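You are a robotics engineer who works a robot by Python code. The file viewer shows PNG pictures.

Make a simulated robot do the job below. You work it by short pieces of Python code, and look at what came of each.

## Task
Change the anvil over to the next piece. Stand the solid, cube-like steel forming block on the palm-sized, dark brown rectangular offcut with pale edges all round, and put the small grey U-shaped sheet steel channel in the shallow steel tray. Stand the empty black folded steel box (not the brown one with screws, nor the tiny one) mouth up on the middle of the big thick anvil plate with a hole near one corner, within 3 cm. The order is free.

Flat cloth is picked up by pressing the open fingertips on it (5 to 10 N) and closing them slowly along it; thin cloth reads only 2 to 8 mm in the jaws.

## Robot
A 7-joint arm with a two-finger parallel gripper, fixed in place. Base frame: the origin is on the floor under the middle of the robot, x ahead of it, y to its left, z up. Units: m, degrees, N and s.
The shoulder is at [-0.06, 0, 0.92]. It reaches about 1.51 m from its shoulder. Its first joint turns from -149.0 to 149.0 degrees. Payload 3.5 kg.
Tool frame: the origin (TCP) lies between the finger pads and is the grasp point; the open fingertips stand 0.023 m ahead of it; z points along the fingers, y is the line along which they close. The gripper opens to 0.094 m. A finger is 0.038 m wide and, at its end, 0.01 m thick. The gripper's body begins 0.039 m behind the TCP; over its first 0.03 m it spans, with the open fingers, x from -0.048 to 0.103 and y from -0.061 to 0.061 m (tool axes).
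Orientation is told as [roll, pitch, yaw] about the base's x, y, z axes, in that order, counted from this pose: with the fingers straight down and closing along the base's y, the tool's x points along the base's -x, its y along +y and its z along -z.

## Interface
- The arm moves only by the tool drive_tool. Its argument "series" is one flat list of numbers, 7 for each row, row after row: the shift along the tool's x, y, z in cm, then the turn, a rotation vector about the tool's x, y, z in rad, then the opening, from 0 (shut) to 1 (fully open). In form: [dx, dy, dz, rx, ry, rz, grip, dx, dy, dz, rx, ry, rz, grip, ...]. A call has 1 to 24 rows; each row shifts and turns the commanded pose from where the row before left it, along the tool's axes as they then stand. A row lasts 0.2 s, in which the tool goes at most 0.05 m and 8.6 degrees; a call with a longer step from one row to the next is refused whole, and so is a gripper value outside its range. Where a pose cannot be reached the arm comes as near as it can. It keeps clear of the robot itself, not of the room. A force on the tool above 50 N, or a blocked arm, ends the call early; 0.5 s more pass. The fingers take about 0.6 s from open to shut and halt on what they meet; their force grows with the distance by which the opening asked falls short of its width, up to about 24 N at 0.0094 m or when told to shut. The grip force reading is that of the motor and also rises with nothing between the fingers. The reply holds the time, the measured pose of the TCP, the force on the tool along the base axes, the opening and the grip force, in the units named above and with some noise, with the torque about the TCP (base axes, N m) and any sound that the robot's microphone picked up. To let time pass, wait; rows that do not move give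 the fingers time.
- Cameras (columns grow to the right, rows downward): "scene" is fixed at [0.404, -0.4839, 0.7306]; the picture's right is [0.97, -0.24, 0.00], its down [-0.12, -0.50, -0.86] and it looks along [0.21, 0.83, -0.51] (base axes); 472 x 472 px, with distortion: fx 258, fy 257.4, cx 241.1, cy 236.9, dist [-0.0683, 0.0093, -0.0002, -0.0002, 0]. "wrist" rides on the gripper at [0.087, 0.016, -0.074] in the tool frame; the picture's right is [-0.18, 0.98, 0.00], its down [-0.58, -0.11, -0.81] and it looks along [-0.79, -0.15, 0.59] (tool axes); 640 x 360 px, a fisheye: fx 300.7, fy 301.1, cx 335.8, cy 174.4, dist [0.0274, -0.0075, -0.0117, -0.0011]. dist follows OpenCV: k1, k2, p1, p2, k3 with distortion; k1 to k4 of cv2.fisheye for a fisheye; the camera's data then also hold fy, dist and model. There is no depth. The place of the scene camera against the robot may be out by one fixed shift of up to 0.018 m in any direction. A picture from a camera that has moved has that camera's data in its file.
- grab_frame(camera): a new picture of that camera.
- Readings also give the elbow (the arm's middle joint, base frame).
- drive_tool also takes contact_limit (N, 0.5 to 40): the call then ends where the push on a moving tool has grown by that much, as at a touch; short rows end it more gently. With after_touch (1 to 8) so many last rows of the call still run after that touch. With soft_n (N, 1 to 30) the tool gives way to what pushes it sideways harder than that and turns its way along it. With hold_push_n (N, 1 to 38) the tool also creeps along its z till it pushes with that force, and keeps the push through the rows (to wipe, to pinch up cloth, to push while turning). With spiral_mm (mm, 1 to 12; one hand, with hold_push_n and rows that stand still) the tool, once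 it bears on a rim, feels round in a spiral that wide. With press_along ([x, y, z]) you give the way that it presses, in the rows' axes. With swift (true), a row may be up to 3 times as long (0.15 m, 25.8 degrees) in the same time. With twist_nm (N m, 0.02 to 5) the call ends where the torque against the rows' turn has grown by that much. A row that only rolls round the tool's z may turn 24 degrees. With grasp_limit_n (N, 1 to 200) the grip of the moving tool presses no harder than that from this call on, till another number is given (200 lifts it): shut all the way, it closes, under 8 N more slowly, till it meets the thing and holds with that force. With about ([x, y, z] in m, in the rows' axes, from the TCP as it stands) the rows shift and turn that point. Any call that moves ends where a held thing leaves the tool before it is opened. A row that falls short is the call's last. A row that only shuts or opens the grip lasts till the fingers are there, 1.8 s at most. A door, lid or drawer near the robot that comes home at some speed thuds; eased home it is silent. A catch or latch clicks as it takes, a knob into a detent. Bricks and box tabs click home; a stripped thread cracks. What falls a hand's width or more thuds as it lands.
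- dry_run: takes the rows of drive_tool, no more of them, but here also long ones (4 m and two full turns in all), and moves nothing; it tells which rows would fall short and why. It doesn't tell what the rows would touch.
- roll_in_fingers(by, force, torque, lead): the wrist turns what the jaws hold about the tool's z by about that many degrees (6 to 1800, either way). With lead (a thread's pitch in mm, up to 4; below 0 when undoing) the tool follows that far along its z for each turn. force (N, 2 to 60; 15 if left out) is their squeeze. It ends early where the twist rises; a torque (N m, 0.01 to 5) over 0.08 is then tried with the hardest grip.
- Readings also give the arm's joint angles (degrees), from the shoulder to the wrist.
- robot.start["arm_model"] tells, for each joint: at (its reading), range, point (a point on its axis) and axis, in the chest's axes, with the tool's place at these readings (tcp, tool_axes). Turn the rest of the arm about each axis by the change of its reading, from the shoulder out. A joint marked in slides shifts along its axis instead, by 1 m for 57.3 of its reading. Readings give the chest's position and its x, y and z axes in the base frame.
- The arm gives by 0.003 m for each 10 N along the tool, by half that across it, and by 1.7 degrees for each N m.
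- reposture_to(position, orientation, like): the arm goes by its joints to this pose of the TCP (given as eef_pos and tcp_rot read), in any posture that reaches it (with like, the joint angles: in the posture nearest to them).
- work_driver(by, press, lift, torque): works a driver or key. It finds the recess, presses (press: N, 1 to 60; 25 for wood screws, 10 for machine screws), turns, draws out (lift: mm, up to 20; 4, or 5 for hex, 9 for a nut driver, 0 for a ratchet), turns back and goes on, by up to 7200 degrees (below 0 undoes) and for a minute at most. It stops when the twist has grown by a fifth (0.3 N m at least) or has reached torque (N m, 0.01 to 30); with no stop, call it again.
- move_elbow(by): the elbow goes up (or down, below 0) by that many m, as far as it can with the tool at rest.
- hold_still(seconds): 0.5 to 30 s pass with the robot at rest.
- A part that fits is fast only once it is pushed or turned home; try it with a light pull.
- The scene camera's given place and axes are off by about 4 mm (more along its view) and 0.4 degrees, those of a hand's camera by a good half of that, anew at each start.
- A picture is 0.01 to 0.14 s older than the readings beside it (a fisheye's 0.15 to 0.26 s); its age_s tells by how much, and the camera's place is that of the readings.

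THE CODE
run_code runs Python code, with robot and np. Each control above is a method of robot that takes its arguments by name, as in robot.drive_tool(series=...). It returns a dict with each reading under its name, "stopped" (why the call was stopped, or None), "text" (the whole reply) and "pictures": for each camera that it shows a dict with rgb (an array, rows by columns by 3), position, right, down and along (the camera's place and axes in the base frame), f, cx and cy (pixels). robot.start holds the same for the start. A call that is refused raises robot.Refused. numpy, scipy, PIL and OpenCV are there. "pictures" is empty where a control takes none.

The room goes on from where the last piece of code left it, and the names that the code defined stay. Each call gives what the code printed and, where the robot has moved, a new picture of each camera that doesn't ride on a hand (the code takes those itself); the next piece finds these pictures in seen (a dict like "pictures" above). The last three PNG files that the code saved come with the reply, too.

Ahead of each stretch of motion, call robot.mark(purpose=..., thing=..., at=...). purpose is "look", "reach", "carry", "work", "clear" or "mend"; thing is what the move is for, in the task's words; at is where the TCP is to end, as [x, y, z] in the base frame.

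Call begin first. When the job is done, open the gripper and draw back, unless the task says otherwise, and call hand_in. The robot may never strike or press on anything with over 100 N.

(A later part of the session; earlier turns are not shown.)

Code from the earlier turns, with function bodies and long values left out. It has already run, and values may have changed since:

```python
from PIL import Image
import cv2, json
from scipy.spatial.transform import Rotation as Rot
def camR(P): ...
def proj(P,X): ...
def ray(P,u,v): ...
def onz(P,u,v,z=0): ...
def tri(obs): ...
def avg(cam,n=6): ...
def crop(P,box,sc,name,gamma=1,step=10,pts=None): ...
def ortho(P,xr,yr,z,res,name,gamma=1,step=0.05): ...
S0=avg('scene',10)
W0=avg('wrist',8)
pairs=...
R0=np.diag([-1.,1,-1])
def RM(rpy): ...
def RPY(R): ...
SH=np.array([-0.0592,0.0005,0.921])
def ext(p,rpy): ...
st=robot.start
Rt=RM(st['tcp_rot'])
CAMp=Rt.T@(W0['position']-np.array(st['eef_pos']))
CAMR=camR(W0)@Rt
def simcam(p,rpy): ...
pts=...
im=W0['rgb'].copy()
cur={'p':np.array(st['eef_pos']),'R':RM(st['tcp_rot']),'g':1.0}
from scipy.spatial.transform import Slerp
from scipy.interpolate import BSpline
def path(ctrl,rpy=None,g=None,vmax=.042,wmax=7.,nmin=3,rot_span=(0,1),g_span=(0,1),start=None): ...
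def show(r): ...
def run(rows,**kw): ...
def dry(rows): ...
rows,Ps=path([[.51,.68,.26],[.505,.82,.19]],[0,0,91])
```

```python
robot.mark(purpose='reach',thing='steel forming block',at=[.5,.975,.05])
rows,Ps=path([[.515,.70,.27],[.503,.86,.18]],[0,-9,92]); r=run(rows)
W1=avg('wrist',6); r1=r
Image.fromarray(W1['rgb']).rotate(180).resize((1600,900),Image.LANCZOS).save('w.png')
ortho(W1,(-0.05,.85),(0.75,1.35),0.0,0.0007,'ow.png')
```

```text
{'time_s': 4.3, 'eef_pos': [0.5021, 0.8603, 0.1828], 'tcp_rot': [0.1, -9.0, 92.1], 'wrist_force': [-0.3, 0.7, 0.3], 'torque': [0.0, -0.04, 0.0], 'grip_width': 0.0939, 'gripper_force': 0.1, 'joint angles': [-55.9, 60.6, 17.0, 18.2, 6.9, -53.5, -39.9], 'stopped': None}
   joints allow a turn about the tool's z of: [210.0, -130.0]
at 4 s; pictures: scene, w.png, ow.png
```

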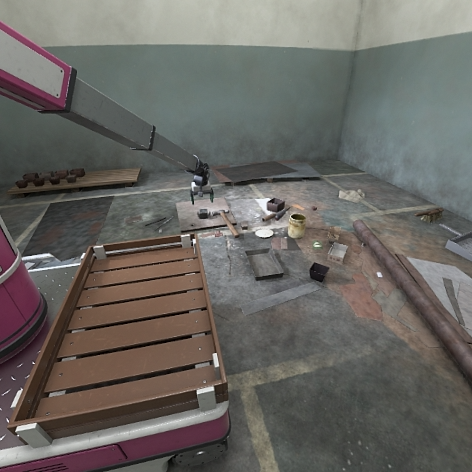

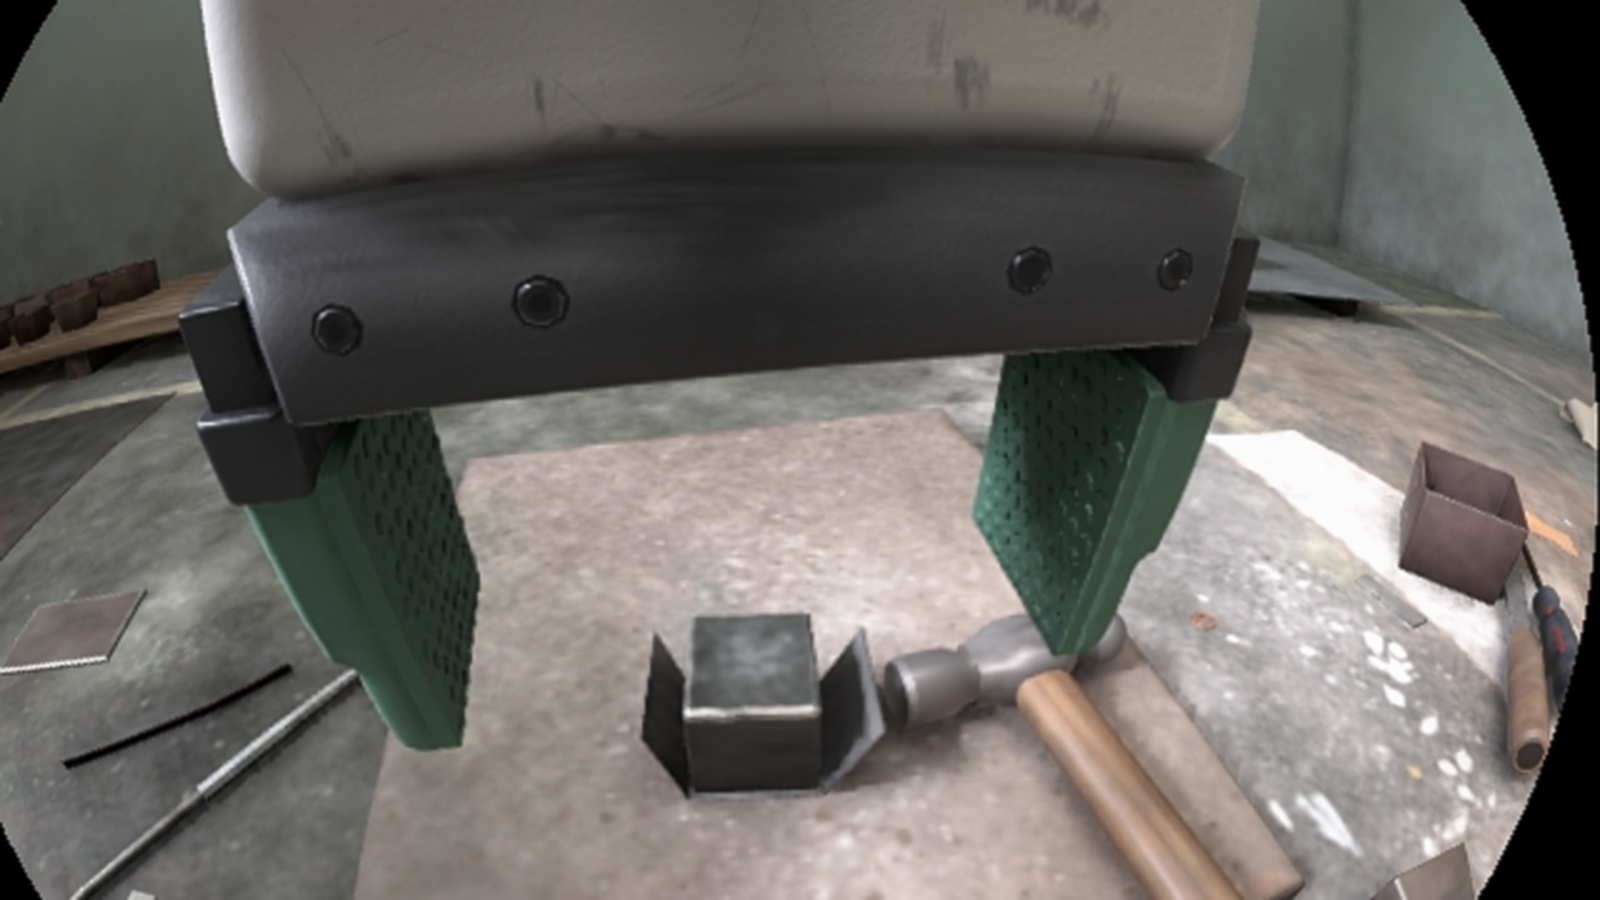

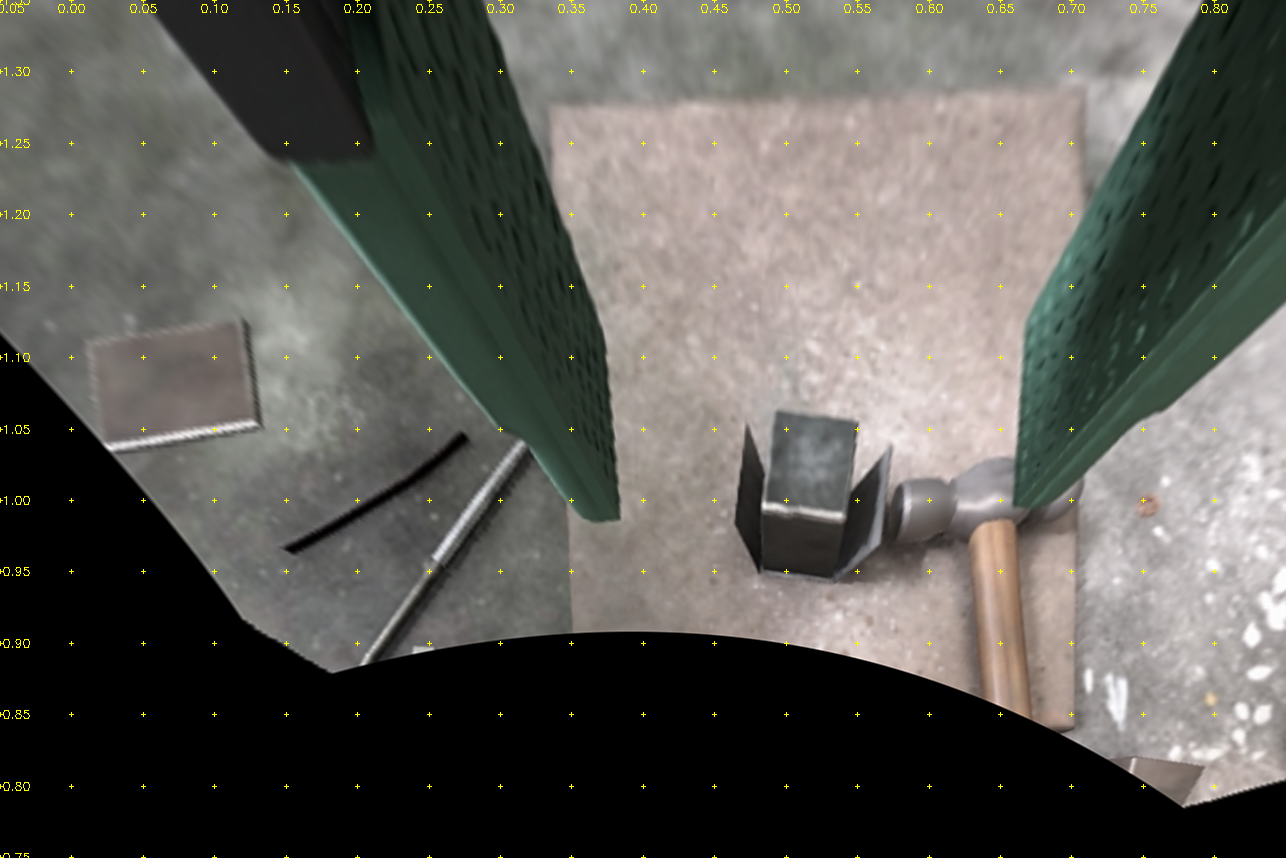

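```python
S1=avg('scene',10)
crop(W1,(260,25,400,130),10,'a.png',gamma=.7)
crop(S1,(170,190,245,240),18,'b.png',gamma=.9,step=5)
crop(W1,(40,0,200,130),8,'c.png',gamma=1)
print({k:v for k,v in W1.items() if k!='rgb'})
```

```text
{'position': array([0.4893, 0.7627, 0.2409]), 'right': array([-0.9887,  0.1465,  0.0318]), 'down': array([0.0953, 0.4507, 0.8875]), 'along': array([ 0.1157,  0.8806, -0.4596]), 'f': 300.7, 'cx': 335.8, 'cy': 174.4, 'fy': 301.1, 'dist': array([ 0.0274, -0.0075, -0.0117, -0.0011]), 'model': 'fisheye', 'age_s': 0.187}
at 4 s; pictures: a.png, b.png, c.png
```

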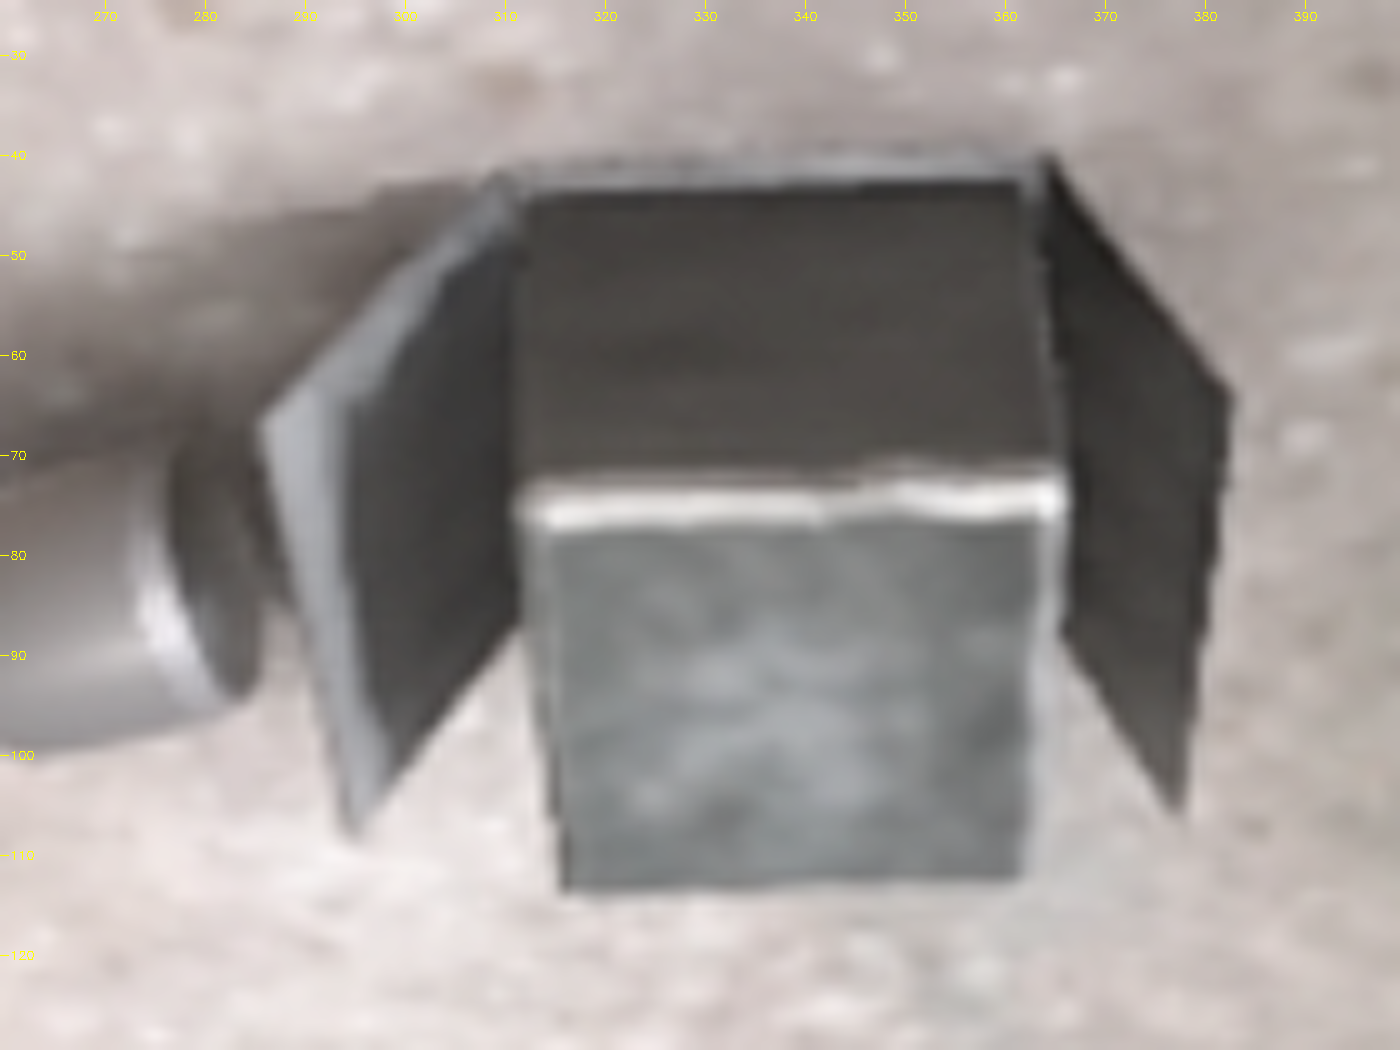

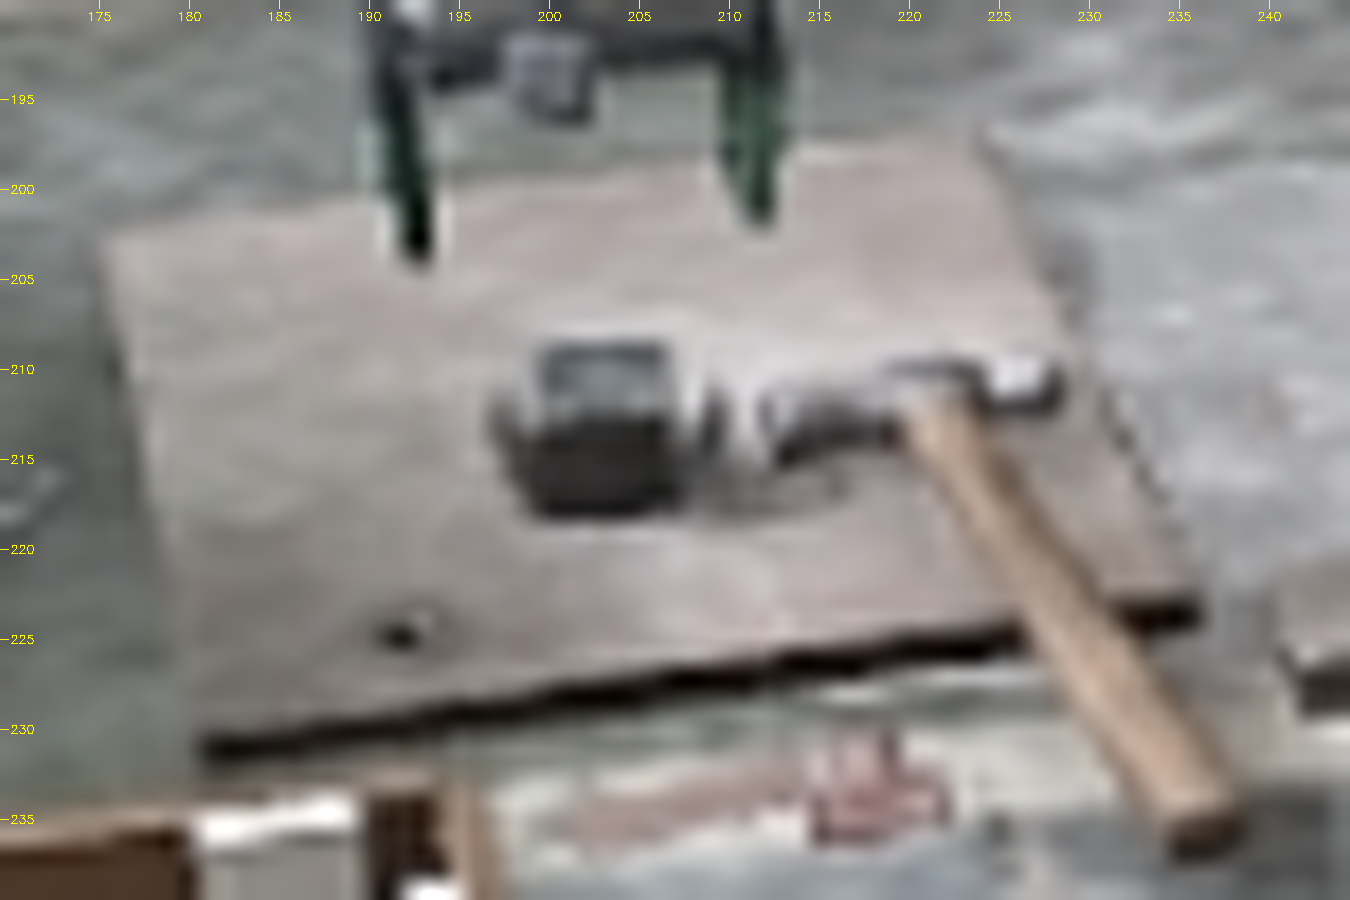

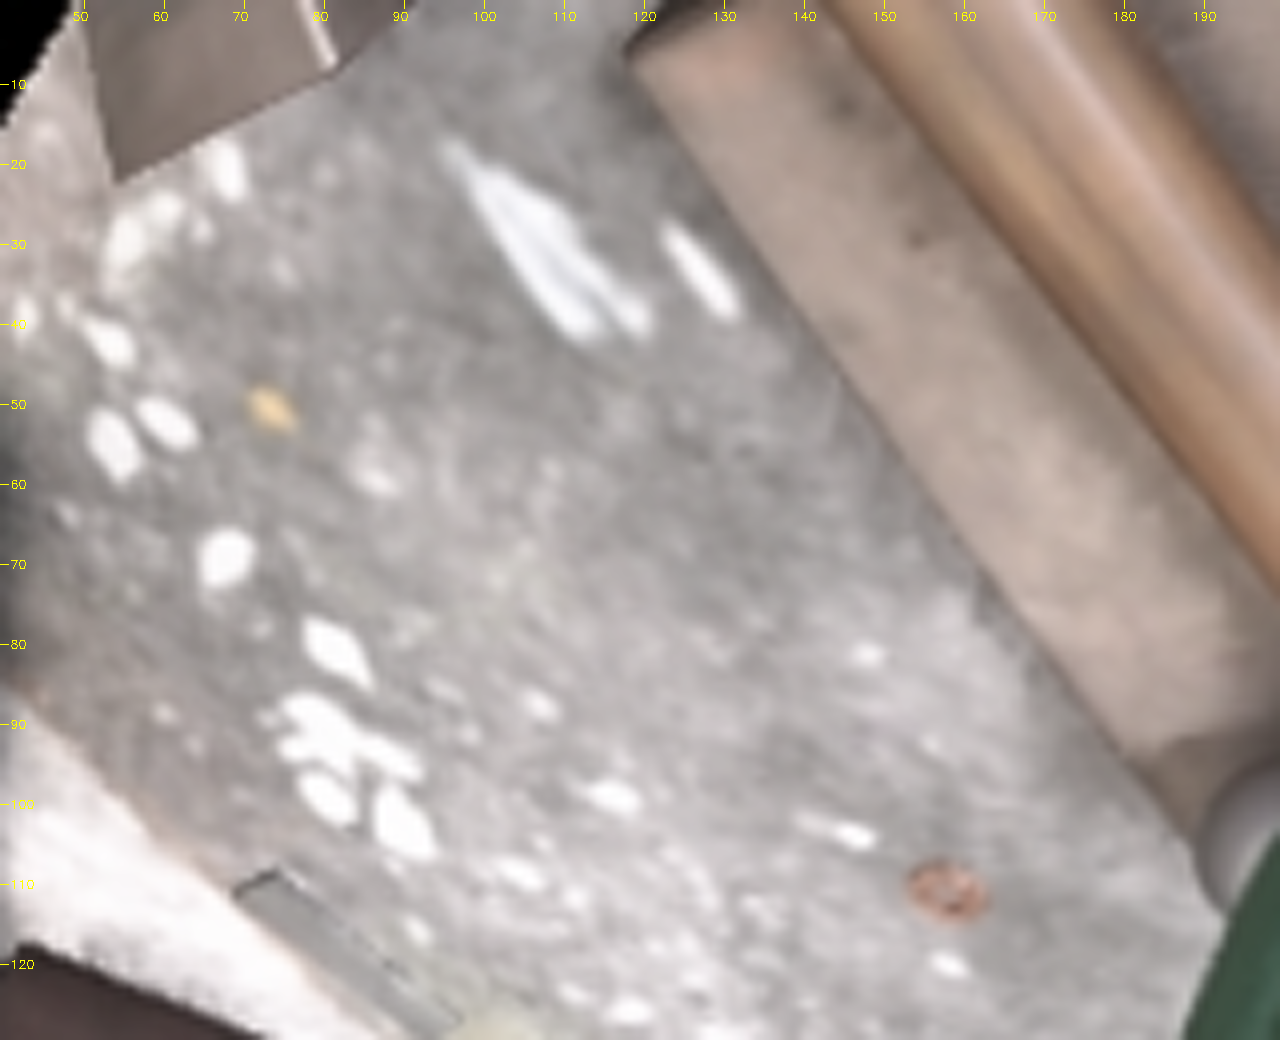

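```python
from scipy.optimize import least_squares
def adj(P,x):
    Q=dict(P); A=camR(P); Q['position']=P['position']+x[:3]@A
    B=Rot.from_rotvec(x[3:6]).as_matrix()@A; Q['right'],Q['down'],Q['along']=B; return Q
fl=[((563.7,78.7),(73.4,50.7)),((622.7,60.5),(157.9,111)),((552.9,95.3),(53.9,55.1)),((556.1,88.5),(60.5,52.4)),((565.9,93.7),(67.9,69.3)),((577.5,91.3),(81.5,80.8)),((588.5,99.9),(89.9,102.3)),((582.9,35.7),(127.4,33.5))]
for a,b in fl: print(tri([(W0,*a),(W1,*b)]), onz(W0,*a)-onz(W1,*b))
def res(x):
    A,B=adj(W0,x),adj(W1,x)
    return np.r_[np.concatenate([(proj(A,onz(B,*b))-a)/1.0 for a,b in fl]),x[:3]/.0025,x[3:]/np.radians(.25)]
xw=least_squares(res,np.zeros(6),x_scale=.001).x; print(xw[:3],np.degrees(xw[3:]),res(xw))
A0,A1=adj(W0,xw),adj(W1,xw)
print('plate corner',tri([(A0,573.5,26.1),(A1,117.8,7.3)]),tri([(W0,573.5,26.1),(W1,117.8,7.3)]))
# fingertips in tool frame
for P,rr in((W0,st),(W1,r1)):
    R=RM(rr['tcp_rot']); print(R.T@(P['position']-rr['eef_pos']))
R=RM(r1['tcp_rot']);p=np.array(r1['eef_pos'])
segs=[[p+R@np.array(q) for q in([.019,s*.047,-.02],[.019,s*.047,.023],[-.019,s*.047,.023],[-.019,s*.047,-.02])] for s in(1,-1)]
crop(A1,(140,30,560,240),3,'a.png',step=20,pts=segs)
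crop(W1,(140,30,560,240),3,'b.png',step=20,pts=segs)
```

```text
(array([0.7829, 0.8562, 0.012 ]), [array([-0.2, -0.3]), array([-0.2,  0.5])]) [-0.0044  0.0073  0.    ]
(array([0.7372, 0.982 , 0.0154]), [array([-0.2, -0.3]), array([-0.1,  0.5])]) [-0.0052  0.0069  0.    ]
(array([0.8193, 0.847 , 0.0104]), [array([-0.2, -0.3]), array([-0.2,  0.5])]) [-0.0038  0.0068  0.    ]
(array([0.8048, 0.8489, 0.0106]), [array([-0.1, -0.1]), array([-0.1,  0.2])]) [-0.0048  0.0061 -0.    ]
(array([0.8165, 0.8749, 0.0107]), [array([-0.2, -0.3]), array([-0.1,  0.5])]) [-0.0041  0.0065  0.    ]
(array([0.8104, 0.8987, 0.012 ]), [array([-0.2, -0.3]), array([-0.2,  0.6])]) [-0.0043  0.0071  0.    ]
(array([0.8306, 0.9354, 0.0124]), [array([-0.3, -0.4]), array([-0.2,  0.8])]) [-0.0041  0.0076  0.    ]
(array([0.7007, 0.8685, 0.0119]), [array([-0.1, -0.1]), array([-0.1,  0.2])]) [-0.004   0.0062  0.    ]
[0.0002 0.0005 0.0044] [ 0.0937  0.0791 -0.0305] [-0.3895  0.0293 -0.1815  0.5249 -0.0694 -0.2671  0.0868  0.1915  0.0183
 -0.0906 -0.2682  0.0556 -0.3578 -0.0096  0.2073 -0.1413  0.0997  0.2195
  1.7586  0.3749  0.3165 -0.1219]
plate corner (array([0.6896, 0.841 , 0.0129]), [array([0.1, 0.2]), array([ 0.1, -0.2])]) (array([0.6799, 0.8333, 0.0246]), [array([0.1, 0.2]), array([ 0.2, -0.3])])
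[ 0.0886  0.0181 -0.0726]
[ 0.0868  0.0165 -0.0725]
at 4 s; pictures: a.png, b.png
```

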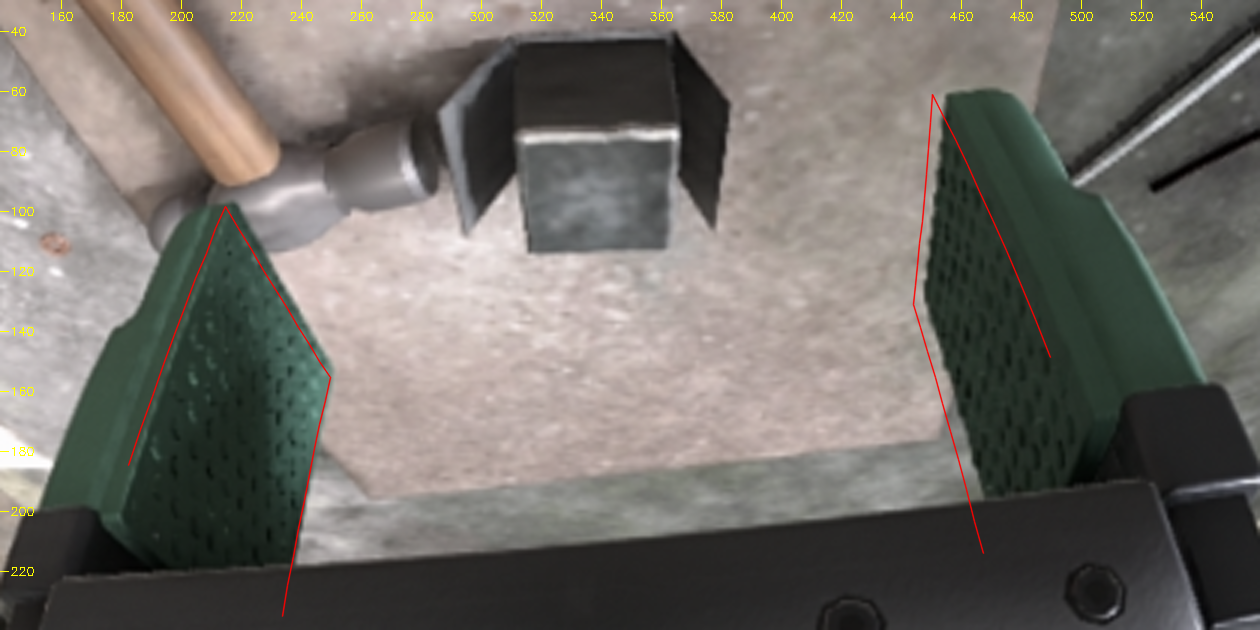

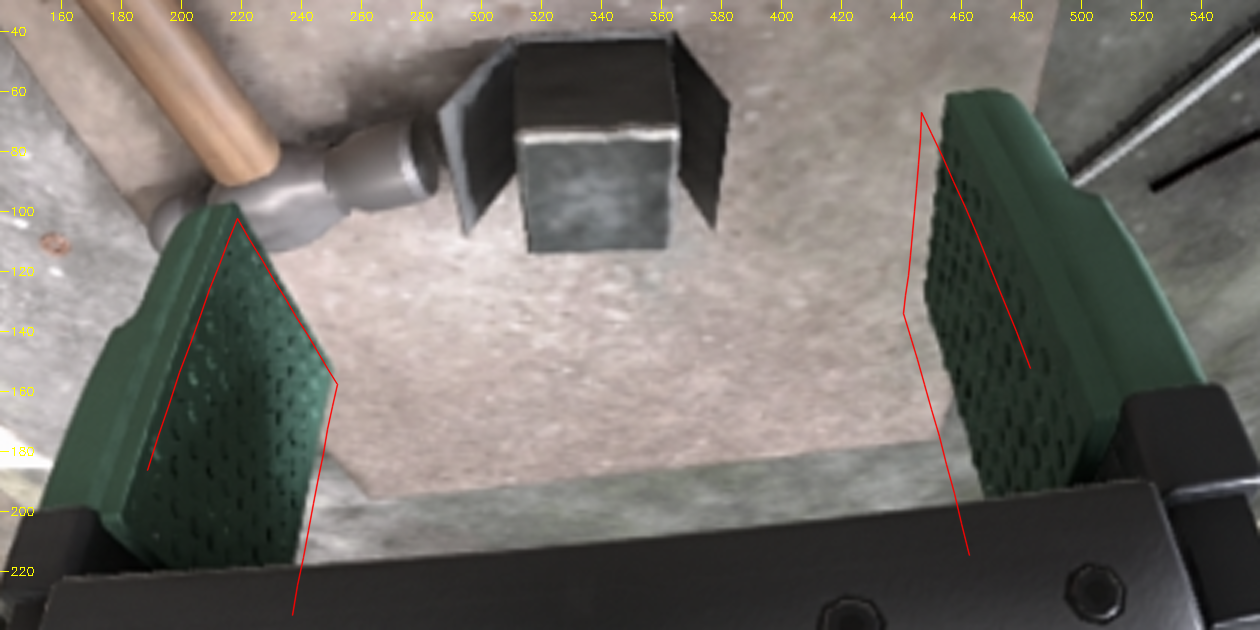

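```python
PT=dict(W0); PT['position']=np.array([.087,.016,-.074]); 
CAMR=Rot.from_matrix((camR(W0)@RM(st['tcp_rot'])+camR(W1)@RM(r1['tcp_rot']))/2).as_matrix(); PT['right'],PT['down'],PT['along']=CAMR; CAMp=PT['position']
tips=[([.019,.047,.023],(455.3,61)),([-.019,.047,.023],(447.5,128)),([.019,-.047,.023],(217,97.5)),([-.019,-.047,.023],(250,154))]
def res(x):
    A,B=adj(W0,x),adj(W1,x)
    return np.r_[np.concatenate([(proj(A,onz(B,*b))-a)/2.0 for a,b in fl]),np.concatenate([(proj(adj(PT,x),X)-q)/2 for X,q in tips]),x[:3]/.0025,x[3:]/np.radians(.25)]
xw=least_squares(res,np.zeros(6),x_scale=.001).x; print(xw[:3],np.degrees(xw[3:]),res(xw))
A0,A1=adj(W0,xw),adj(W1,xw)
print('plate corner',tri([(A0,573.5,26.1),(A1,117.8,7.3)]))
b=onz(A0,568.5,21.5); print('bottom',b,[ (z,onz(A0,573.5,26.1,z)) for z in(.01,.013,.016)])
def Rz(a): return Rot.from_euler('z',a,degrees=True).as_matrix()
for zp in(.012,.015):
    def blk(x):
        cx,cy,a,w,l,h=x
        return np.array([[w/2,-l/2,0],[-w/2,-l/2,0],[w/2,-l/2,h-.001],[-w/2,-l/2,h-.001],[w/2,l/2,h-.001],[-w/2,l/2,h-.001]])@Rz(a).T+[cx,cy,zp+.001]
    ob=np.array([(311.5,43.3),(363.2,42),(310.5,74),(366,73),(314.7,113.5),(363.5,112)])
    f=least_squares(lambda x:(proj(A1,blk(x))-ob).ravel(),[.51,.96,0,.05,.05,.04]); print(zp,f.x,f.fun)
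    cx,cy,a,w,l,h=f.x; c=np.array([cx,cy,zp]); Q=Rz(a)
    fr=[(onz(A1,*q,zp)-c)@Q for q in((309,41.2),(364.5,39.3))]; print('chan front',fr)
    y0=np.mean(fr,0)[1]
    for q,q2 in(((285,66.5),(294.5,108)),((382.7,63.5),(377.3,106.5))):
        d=ray(A1,*q)@Q; o=(A1['position']-c)@Q; X=o+d*(y0-o[1])/d[1]; print('wall top',X,(onz(A1,*q2,X[2]+zp)-c)@Q)
    print('plate',[onz(A1,*q,zp) for q in((117.8,7.3),(262.5,195.8),(452.5,176),(497.5,0))])
print('offcut',[onz(A1,*q,.003) for q in((581.5,123.5),(596.5,95.5),(639,90.5),(624.5,117.5))])
print('hammer face',onz(A1,283,82,.028))
```

```text
[-0.0011  0.0002  0.0051] [ 0.0252 -0.0213 -0.0708] [-0.0259  0.0348 -0.1249  0.256   0.1666 -0.1584  0.2347  0.0893  0.166
 -0.0837 -0.0158 -0.0191 -0.0981 -0.1     0.2145  0.0819 -0.9114 -0.3532
 -0.6617  1.0148  0.4453 -0.4856  1.016   0.1215 -0.447   0.0686  2.0529
  0.1006 -0.0852 -0.2832]
plate corner (array([0.6896, 0.8408, 0.0124]), [array([0.2, 0.4]), array([ 0.4, -0.6])])
bottom [0.6884 0.8391 0.    ] [(0.01, array([0.6902, 0.8423, 0.01  ])), (0.013, array([0.6886, 0.8397, 0.013 ])), (0.016, array([0.6871, 0.837 , 0.016 ]))]
0.012 [ 0.5117  0.9666 -7.7828  0.0467  0.0522  0.0429] [-0.0293  0.1131 -0.7677  0.0029  0.0057  0.2774  0.9788 -0.3458  0.0452
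 -0.0069 -0.3359 -0.0317]
chan front [array([ 0.0255, -0.028 ,  0.    ]), array([-0.0252, -0.0285,  0.    ])]
wall top [ 0.045  -0.0283  0.0337] [0.0436 0.0273 0.0337]
wall top [-0.0375 -0.0283  0.0339] [-0.0385  0.029   0.0339]
plate [array([0.6907, 0.8414, 0.012 ]), array([0.6981, 1.2603, 0.012 ]), array([0.3437, 1.2521, 0.012 ]), array([0.3607, 0.9038, 0.012 ])]
0.015 [ 0.5114  0.9639 -7.7828  0.0461  0.0515  0.0423] [-0.0293  0.1131 -0.7677  0.0029  0.0057  0.2774  0.9788 -0.3458  0.0452
 -0.0069 -0.3359 -0.0317]
chan front [array([ 0.0252, -0.0277, -0.    ]), array([-0.0249, -0.0281, -0.    ])]
wall top [ 0.0444 -0.0279  0.0333] [0.043  0.0269 0.0333]
wall top [-0.037  -0.0279  0.0334] [-0.038   0.0286  0.0334]
plate [array([0.6881, 0.8404, 0.015 ]), array([0.6953, 1.2538, 0.015 ]), array([0.3456, 1.2457, 0.015 ]), array([0.3624, 0.9019, 0.015 ])]
offcut [array([0.1277, 1.1242, 0.003 ]), array([0.1402, 1.0514, 0.003 ]), array([0.0373, 1.0345, 0.003 ]), array([0.0183, 1.1103, 0.003 ])]
hammer face [0.5656 0.967  0.028 ]
at 4 s; pictures: none, as the robot has not moved
```

```python
robot.mark(purpose='reach',thing='steel forming block',at=[.5116,.966,.044])
rows,Ps=path([[.508,.95,.165],[.5116,.966,.108]],[0,0,-7.8],g=.86,wmax=8.4); print(len(rows)); r=run(rows)
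W2=avg('wrist',6); r2=r; A2=adj(W2,xw)
def tcp_of(P):
    R=(np.linalg.inv(CAMR)@camR(P)).T; return P['position']-R@CAMp
print(tcp_of(W2),[robot.grab_frame(camera='wrist')['pictures']['wrist']['position'] for i in range(3)])
def boxsegs(c,a,w,l,z0,z1,w1=None,l1=None):
    w1=w1 or w; l1=l1 or l
    sq=np.array([[1,1],[1,-1],[-1,-1],[-1,1],[1,1]])/2
    B=np.c_[sq*[w,l],[z0]*5]@Rz(a).T+[c[0],c[1],0]; T=np.c_[sq*[w1,l1],[z1]*5]@Rz(a).T+[c[0],c[1],0]
    return [B,T]+[[B[i],T[i]] for i in range(4)]
crop(A2,(140,0,560,240),3,'a.png',step=20,pts=boxsegs((.5116,.966),-7.8,.0465,.052,.013,.055))
```

```text
15
{'time_s': 7.6, 'eef_pos': [0.5116, 0.9662, 0.1063], 'tcp_rot': [0.2, 0.0, -7.9], 'wrist_force': [-0.5, -1.1, 0.3], 'torque': [0.01, 0.03, -0.05], 'grip_width': 0.0811, 'gripper_force': 0.1, 'joint angles': [-59.3, 60.3, 21.0, 22.0, 0.2, -60.1, 67.1], 'stopped': None}
   joints allow a turn about the tool's z of: [100.0, -240.0]
[0.5102 0.9661 0.105 ] [array([0.4264, 0.9939, 0.1792]), array([0.4264, 0.9939, 0.1792]), array([0.4264, 0.9939, 0.1792])]
at 8 s; pictures: scene, a.png
```

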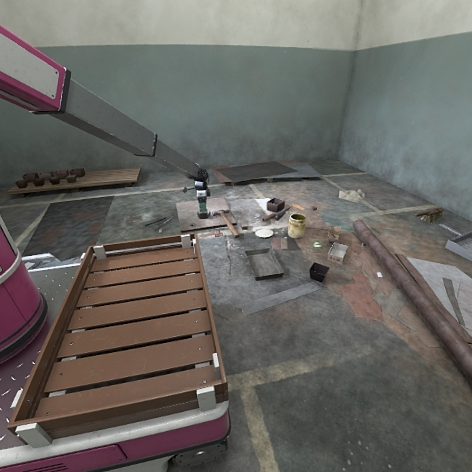

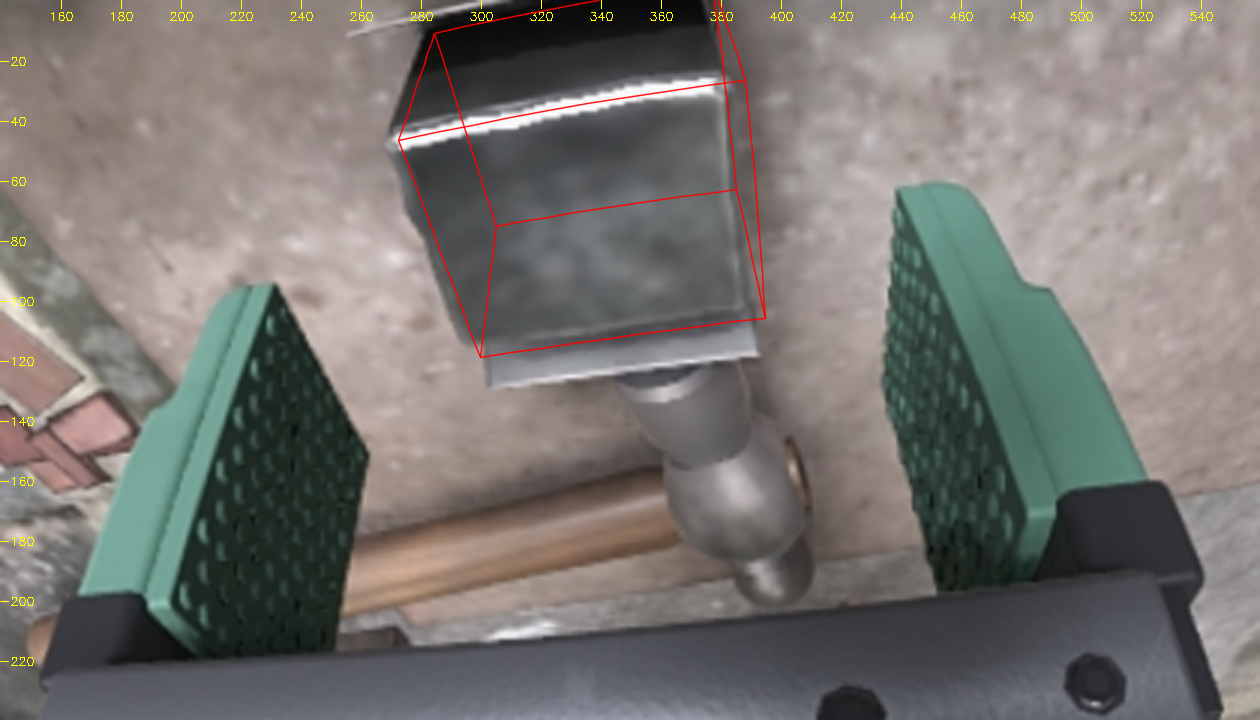

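```python
for a,b in[((310.5,74),(297,119.5)),((366,73),(269,47)),((314.7,113.5),(391,106.5)),((363.5,112),(383,27)),((285,66.5),(302,129)),((294.5,108),(392.5,118)),((382.7,63.5),(255,11))]:
    print(tri([(A1,*a),(A2,*b)]))
cur['p']=tcp_of(W2)
rows,Ps=path([[.5118,.9645,.085],[.5118,.9645,.045]],[0,0,-7.8],vmax=.018); r=run(rows)
if not r['stopped'] and abs(r['wrist_force'][2])<4:
    r=run([[0,0,0,0,0,0,0]])
    W3=avg('wrist',2); crop(W3,(100,0,600,260),2,'a.png',step=20)
```

```text
(array([0.5307, 0.936 , 0.056 ]), [array([ 0.2, -0.2]), array([0.3, 0.4])])
(array([0.4851, 0.9425, 0.0562]), [array([ 0.9, -0.5]), array([1.2, 1.4])])
(array([0.5376, 0.9869, 0.0565]), [array([ 0.3, -0.3]), array([0.4, 0.7])])
(array([0.4914, 0.9929, 0.0568]), [array([ 0.4, -0.3]), array([0.6, 0.8])])
(array([0.5504, 0.9309, 0.0455]), [array([ 1.8, -1.9]), array([2.1, 2.9])])
(array([0.5572, 0.9859, 0.0461]), [array([ 0.8, -1. ]), array([1.2, 1.8])])
(array([0.4697, 0.9416, 0.0475]), [array([ 1.4, -0.6]), array([1.8, 2.1])])
{'time_s': 9.2, 'eef_pos': [0.5146, 0.9637, 0.0473], 'tcp_rot': [-0.4, 0.0, -7.6], 'wrist_force': [-0.2, -0.8, -0.2], 'torque': [0.0, 0.01, -0.02], 'grip_width': 0.0811, 'gripper_force': 0.2, 'joint angles': [-59.2, 58.1, 21.9, 22.9, 0.0, -58.3, 67.0], 'stopped': None}
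   joints allow a turn about the tool's z of: [100.0, -240.0]
{'time_s': 10.4, 'eef_pos': [0.5146, 0.9638, 0.0478], 'tcp_rot': [0.0, 0.0, -7.6], 'wrist_force': [0.5, 0.3, 0.3], 'torque': [0.1, -0.03, 0.03], 'grip_width': 0.0519, 'gripper_force': 24.0, 'joint angles': [-59.2, 58.1, 21.9, 22.9, 0.0, -58.1, 66.8], 'stopped': None}
   mean force: [-0.22, 0.14, -0.01]
   joints allow a turn about the tool's z of: [100.0, -240.0]
at 10 s; pictures: scene, a.png
```

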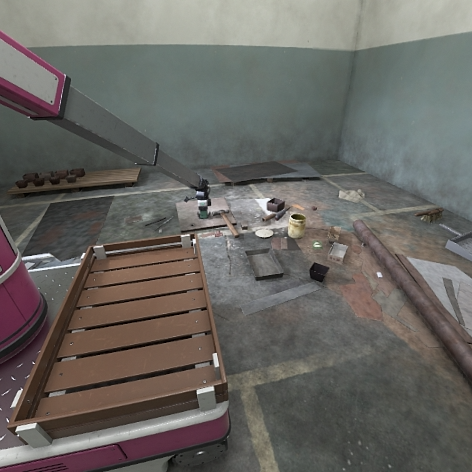

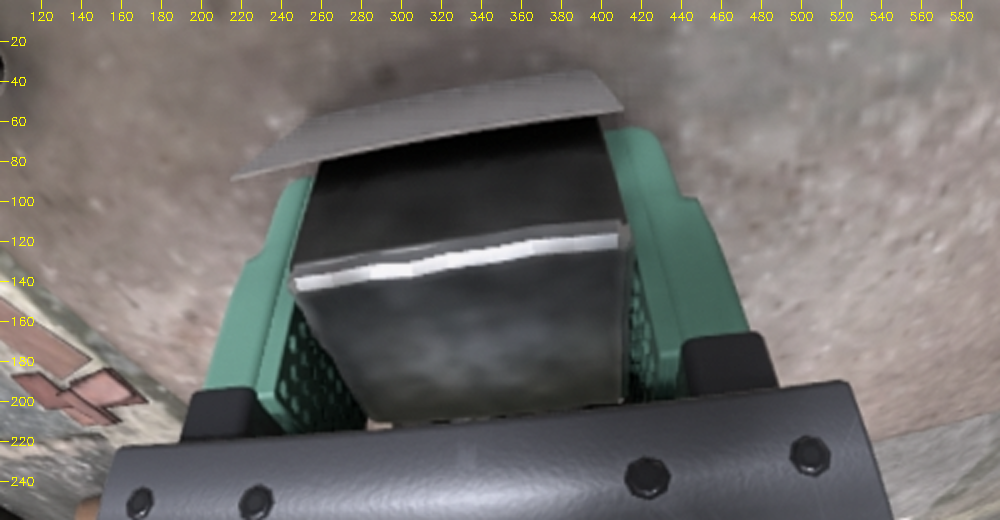

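```python
print(tcp_of(W3)); zg=cur['p'][2]
robot.mark(purpose='carry',thing='steel forming block',at=[.083,1.08,.038])
rows,Ps=path([cur['p']+[0,0,.035],cur['p']+[-.004,0,.055]],vmax=.02); r=run(rows)
W4=avg('wrist',2); crop(W4,(100,0,600,260),2,'a.png',step=20)
```

```text
[0.5139 0.9648 0.0465]
{'time_s': 11.8, 'eef_pos': [0.5082, 0.9637, 0.1017], 'tcp_rot': [-0.1, -0.1, -7.6], 'wrist_force': [-0.1, -0.3, -7.8], 'torque': [0.04, -0.03, 0.02], 'grip_width': 0.052, 'gripper_force': 24.5, 'joint angles': [-59.4, 60.1, 21.0, 22.0, -0.1, -60.2, 67.1], 'stopped': None}
   joints allow a turn about the tool's z of: [100.0, -240.0]
at 12 s; pictures: scene, a.png
```

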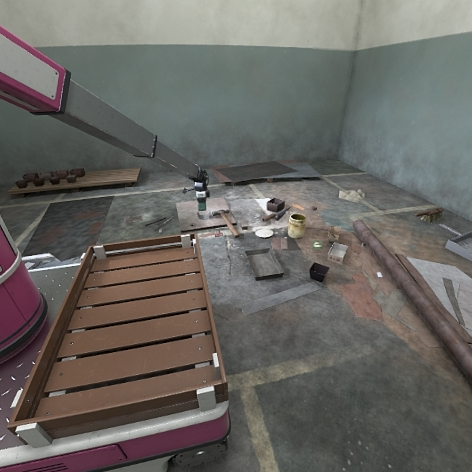

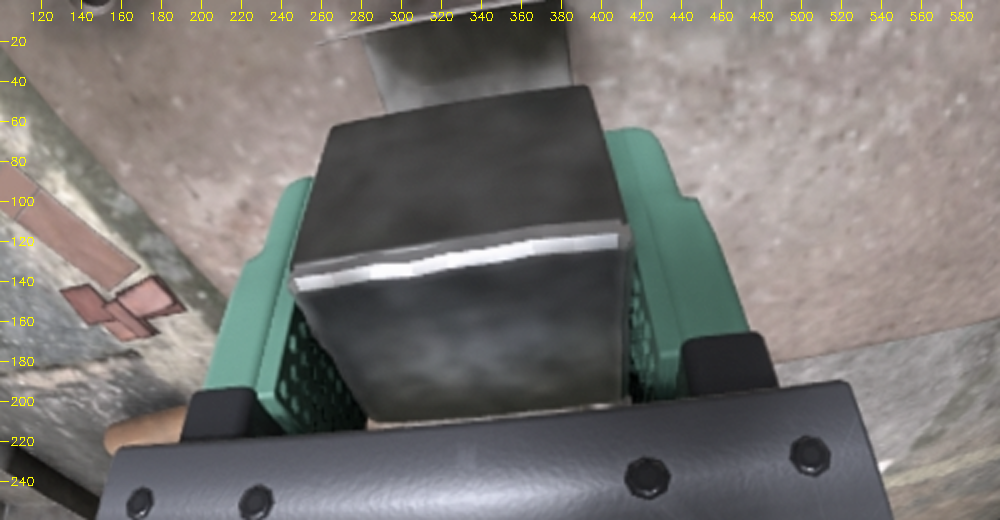

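```python
rows,Ps=path([[.42,.988,.12],[.13,1.07,.12],[.083,1.08,.075]],[0,0,8.5],vmax=.036); print(len(rows)); r=run(rows)
W5=avg('wrist',4); A5=adj(W5,xw); S5=avg('scene',6); print(tcp_of(W5))
sg=boxsegs((.081,1.08),8.5,.106,.075,0,.003)
crop(A5,(100,0,600,260),3,'a.png',step=20,pts=sg)
crop(S5,(105,185,165,235),16,'b.png')
```

```text
16
{'time_s': 13.2, 'eef_pos': [0.3771, 1.0011, 0.118], 'tcp_rot': [-0.5, -0.2, -3.1], 'wrist_force': [-0.4, 0.0, 0.2], 'torque': [0.02, -0.01, 0.01], 'grip_width': 0.0001, 'gripper_force': 13.2, 'joint angles': [-66.5, 60.2, 20.1, 21.1, -0.4, -60.3, 69.6], 'stopped': 'stopped in row 6: the held thing left the tool; the commanded pose is now the measured one'}
   joints allow a turn about the tool's z of: [100.0, -240.0]
   stopped in row 6: the held thing left the tool; the commanded pose is now the measured one
[0.3771 1.0019 0.1181]
at 13 s; pictures: scene, a.png, b.png
```

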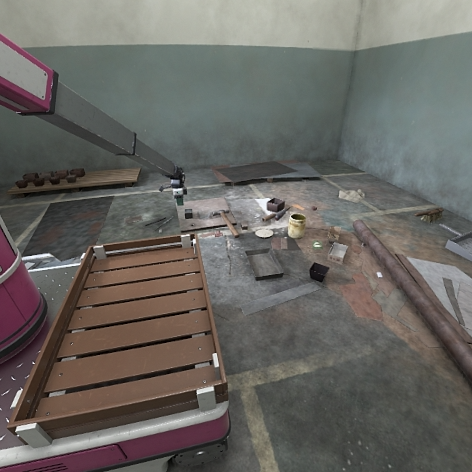

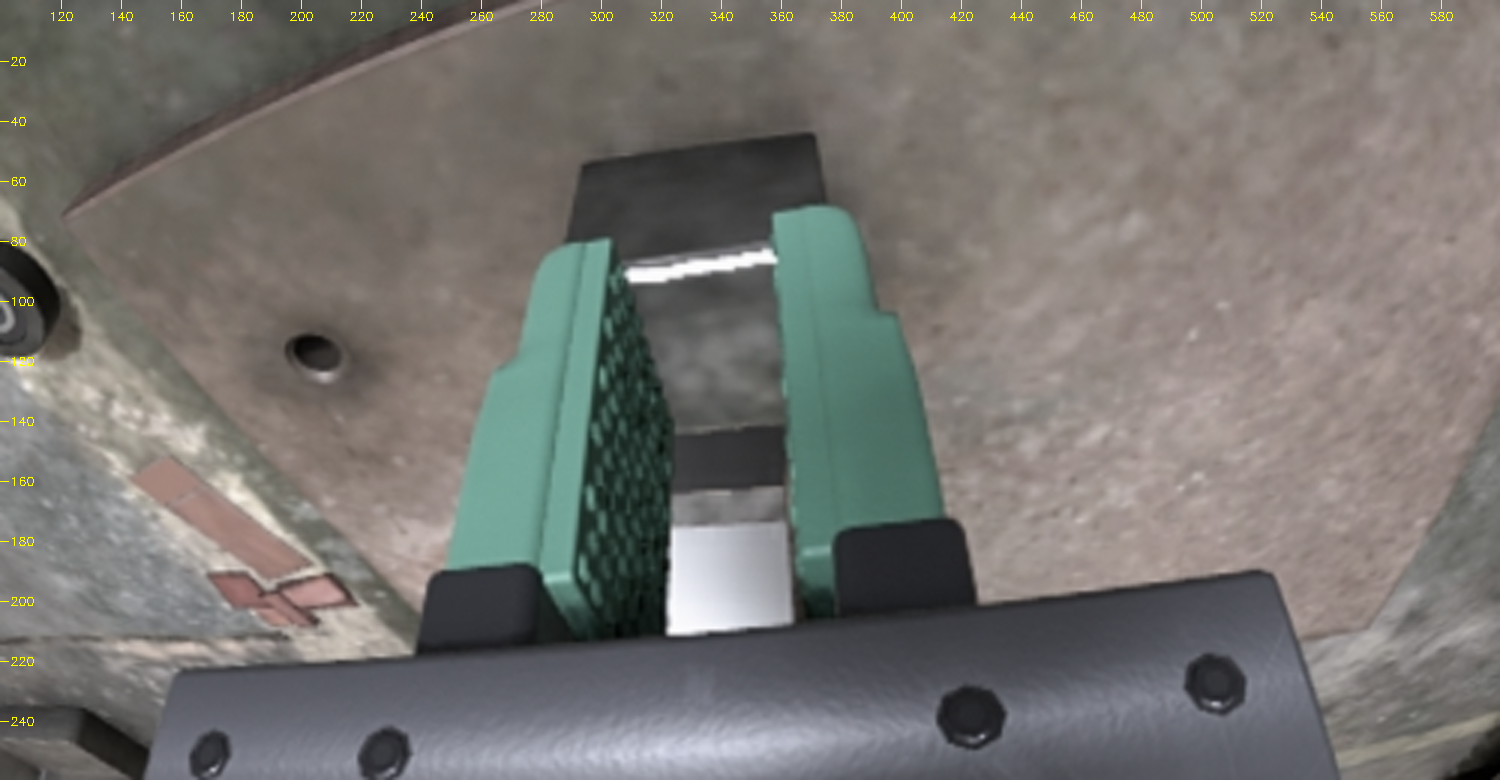

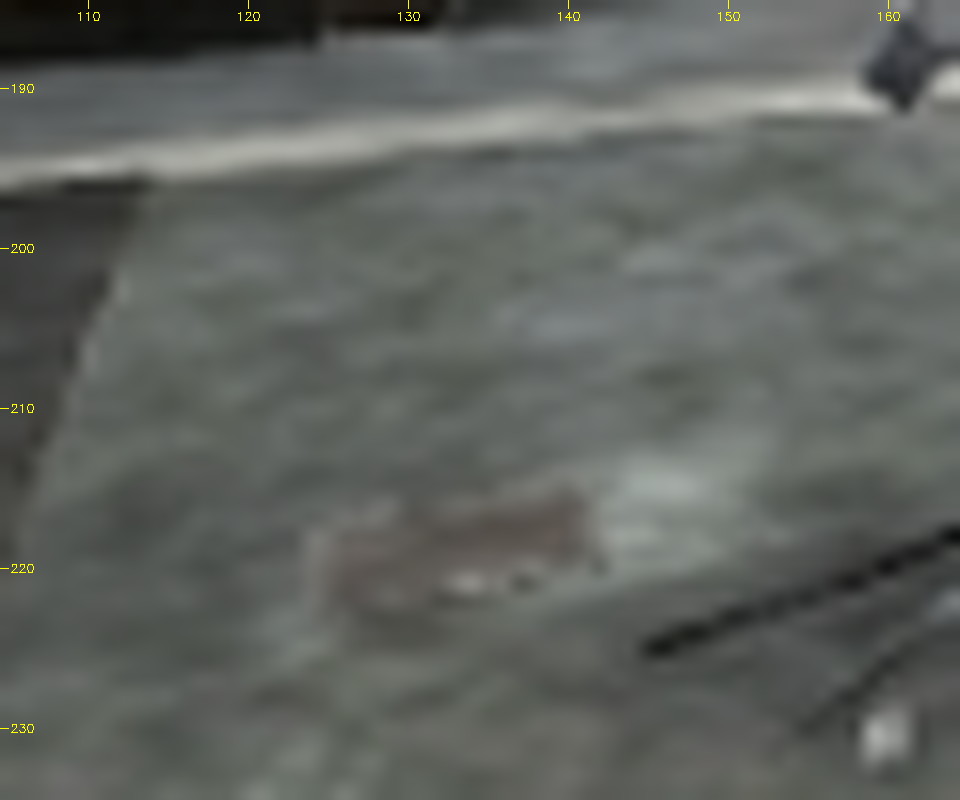

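```python
print(rows[:8]); print(r['text'])
crop(A5,(250,20,430,200),6,'a.png',step=10,gamma=.7)
crop(S5,(165,185,245,240),16,'b.png',step=5)
Image.fromarray(np.vstack([W3['rgb'][20:240,180:480],W4['rgb'][20:240,180:480]])).resize((900,1320),Image.LANCZOS).save('c.png')
for z in(.012,.014): print(z,onz(A5,293.5,53.8,z),onz(A5,371,43.5,z),'plate corner',onz(A5,120.5,71.5,z))
```

```text
[[ 0.8429  0.1155 -0.1656 -0.      0.     -0.0054  0.    ]
 [ 2.0536  0.2944 -0.3554 -0.0001  0.0001 -0.0131  0.    ]
 [ 3.2719  0.5171 -0.4494 -0.0001  0.0001 -0.0208  0.    ]
 [ 3.2731  0.5916 -0.3349 -0.0001  0.0001 -0.0208  0.    ]
 [ 3.2673  0.6644 -0.2426 -0.0001  0.0001 -0.0208  0.    ]
 [ 3.2567  0.736  -0.1662 -0.0001  0.0001 -0.0208  0.    ]
 [ 3.2427  0.8065 -0.1018 -0.0001  0.0001 -0.0208  0.    ]
 [ 3.2259  0.876  -0.0466 -0.0001  0.0001 -0.0208  0.    ]]
time_s: 13.2
eef_pos: [0.3771, 1.0011, 0.118]
tcp_rot: [-0.5, -0.2, -3.1]
wrist_force: [-0.4, 0.0, 0.2]
torque: [0.02, -0.01, 0.01]
grip_width: 0.0001
gripper_force: 13.2
joint angles: [-66.5, 60.2, 20.1, 21.1, -0.4, -60.3, 69.6]
elbow: [0.3418, 0.9222, 0.3438]
joints allow a turn about the tool's z of: [100.0, -240.0]
chest position: [-0.06, 0.0014, 0.919]
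chest axes: [[1.0, -0.0006, 0.0004], [0.0006, 1.0, -0.0019], [-0.0004, 0.0019, 1.0]]
stopped in row 6: the held thing left the tool; the commanded pose is now the measured one
0.012 [0.3918 0.9675 0.012 ] [0.3961 1.0192 0.012 ] plate corner [0.3574 0.829  0.012 ]
0.014 [0.3907 0.9681 0.014 ] [0.3949 1.0193 0.014 ] plate corner [0.3567 0.8312 0.014 ]
at 13 s; pictures: a.png, b.png, c.png
```

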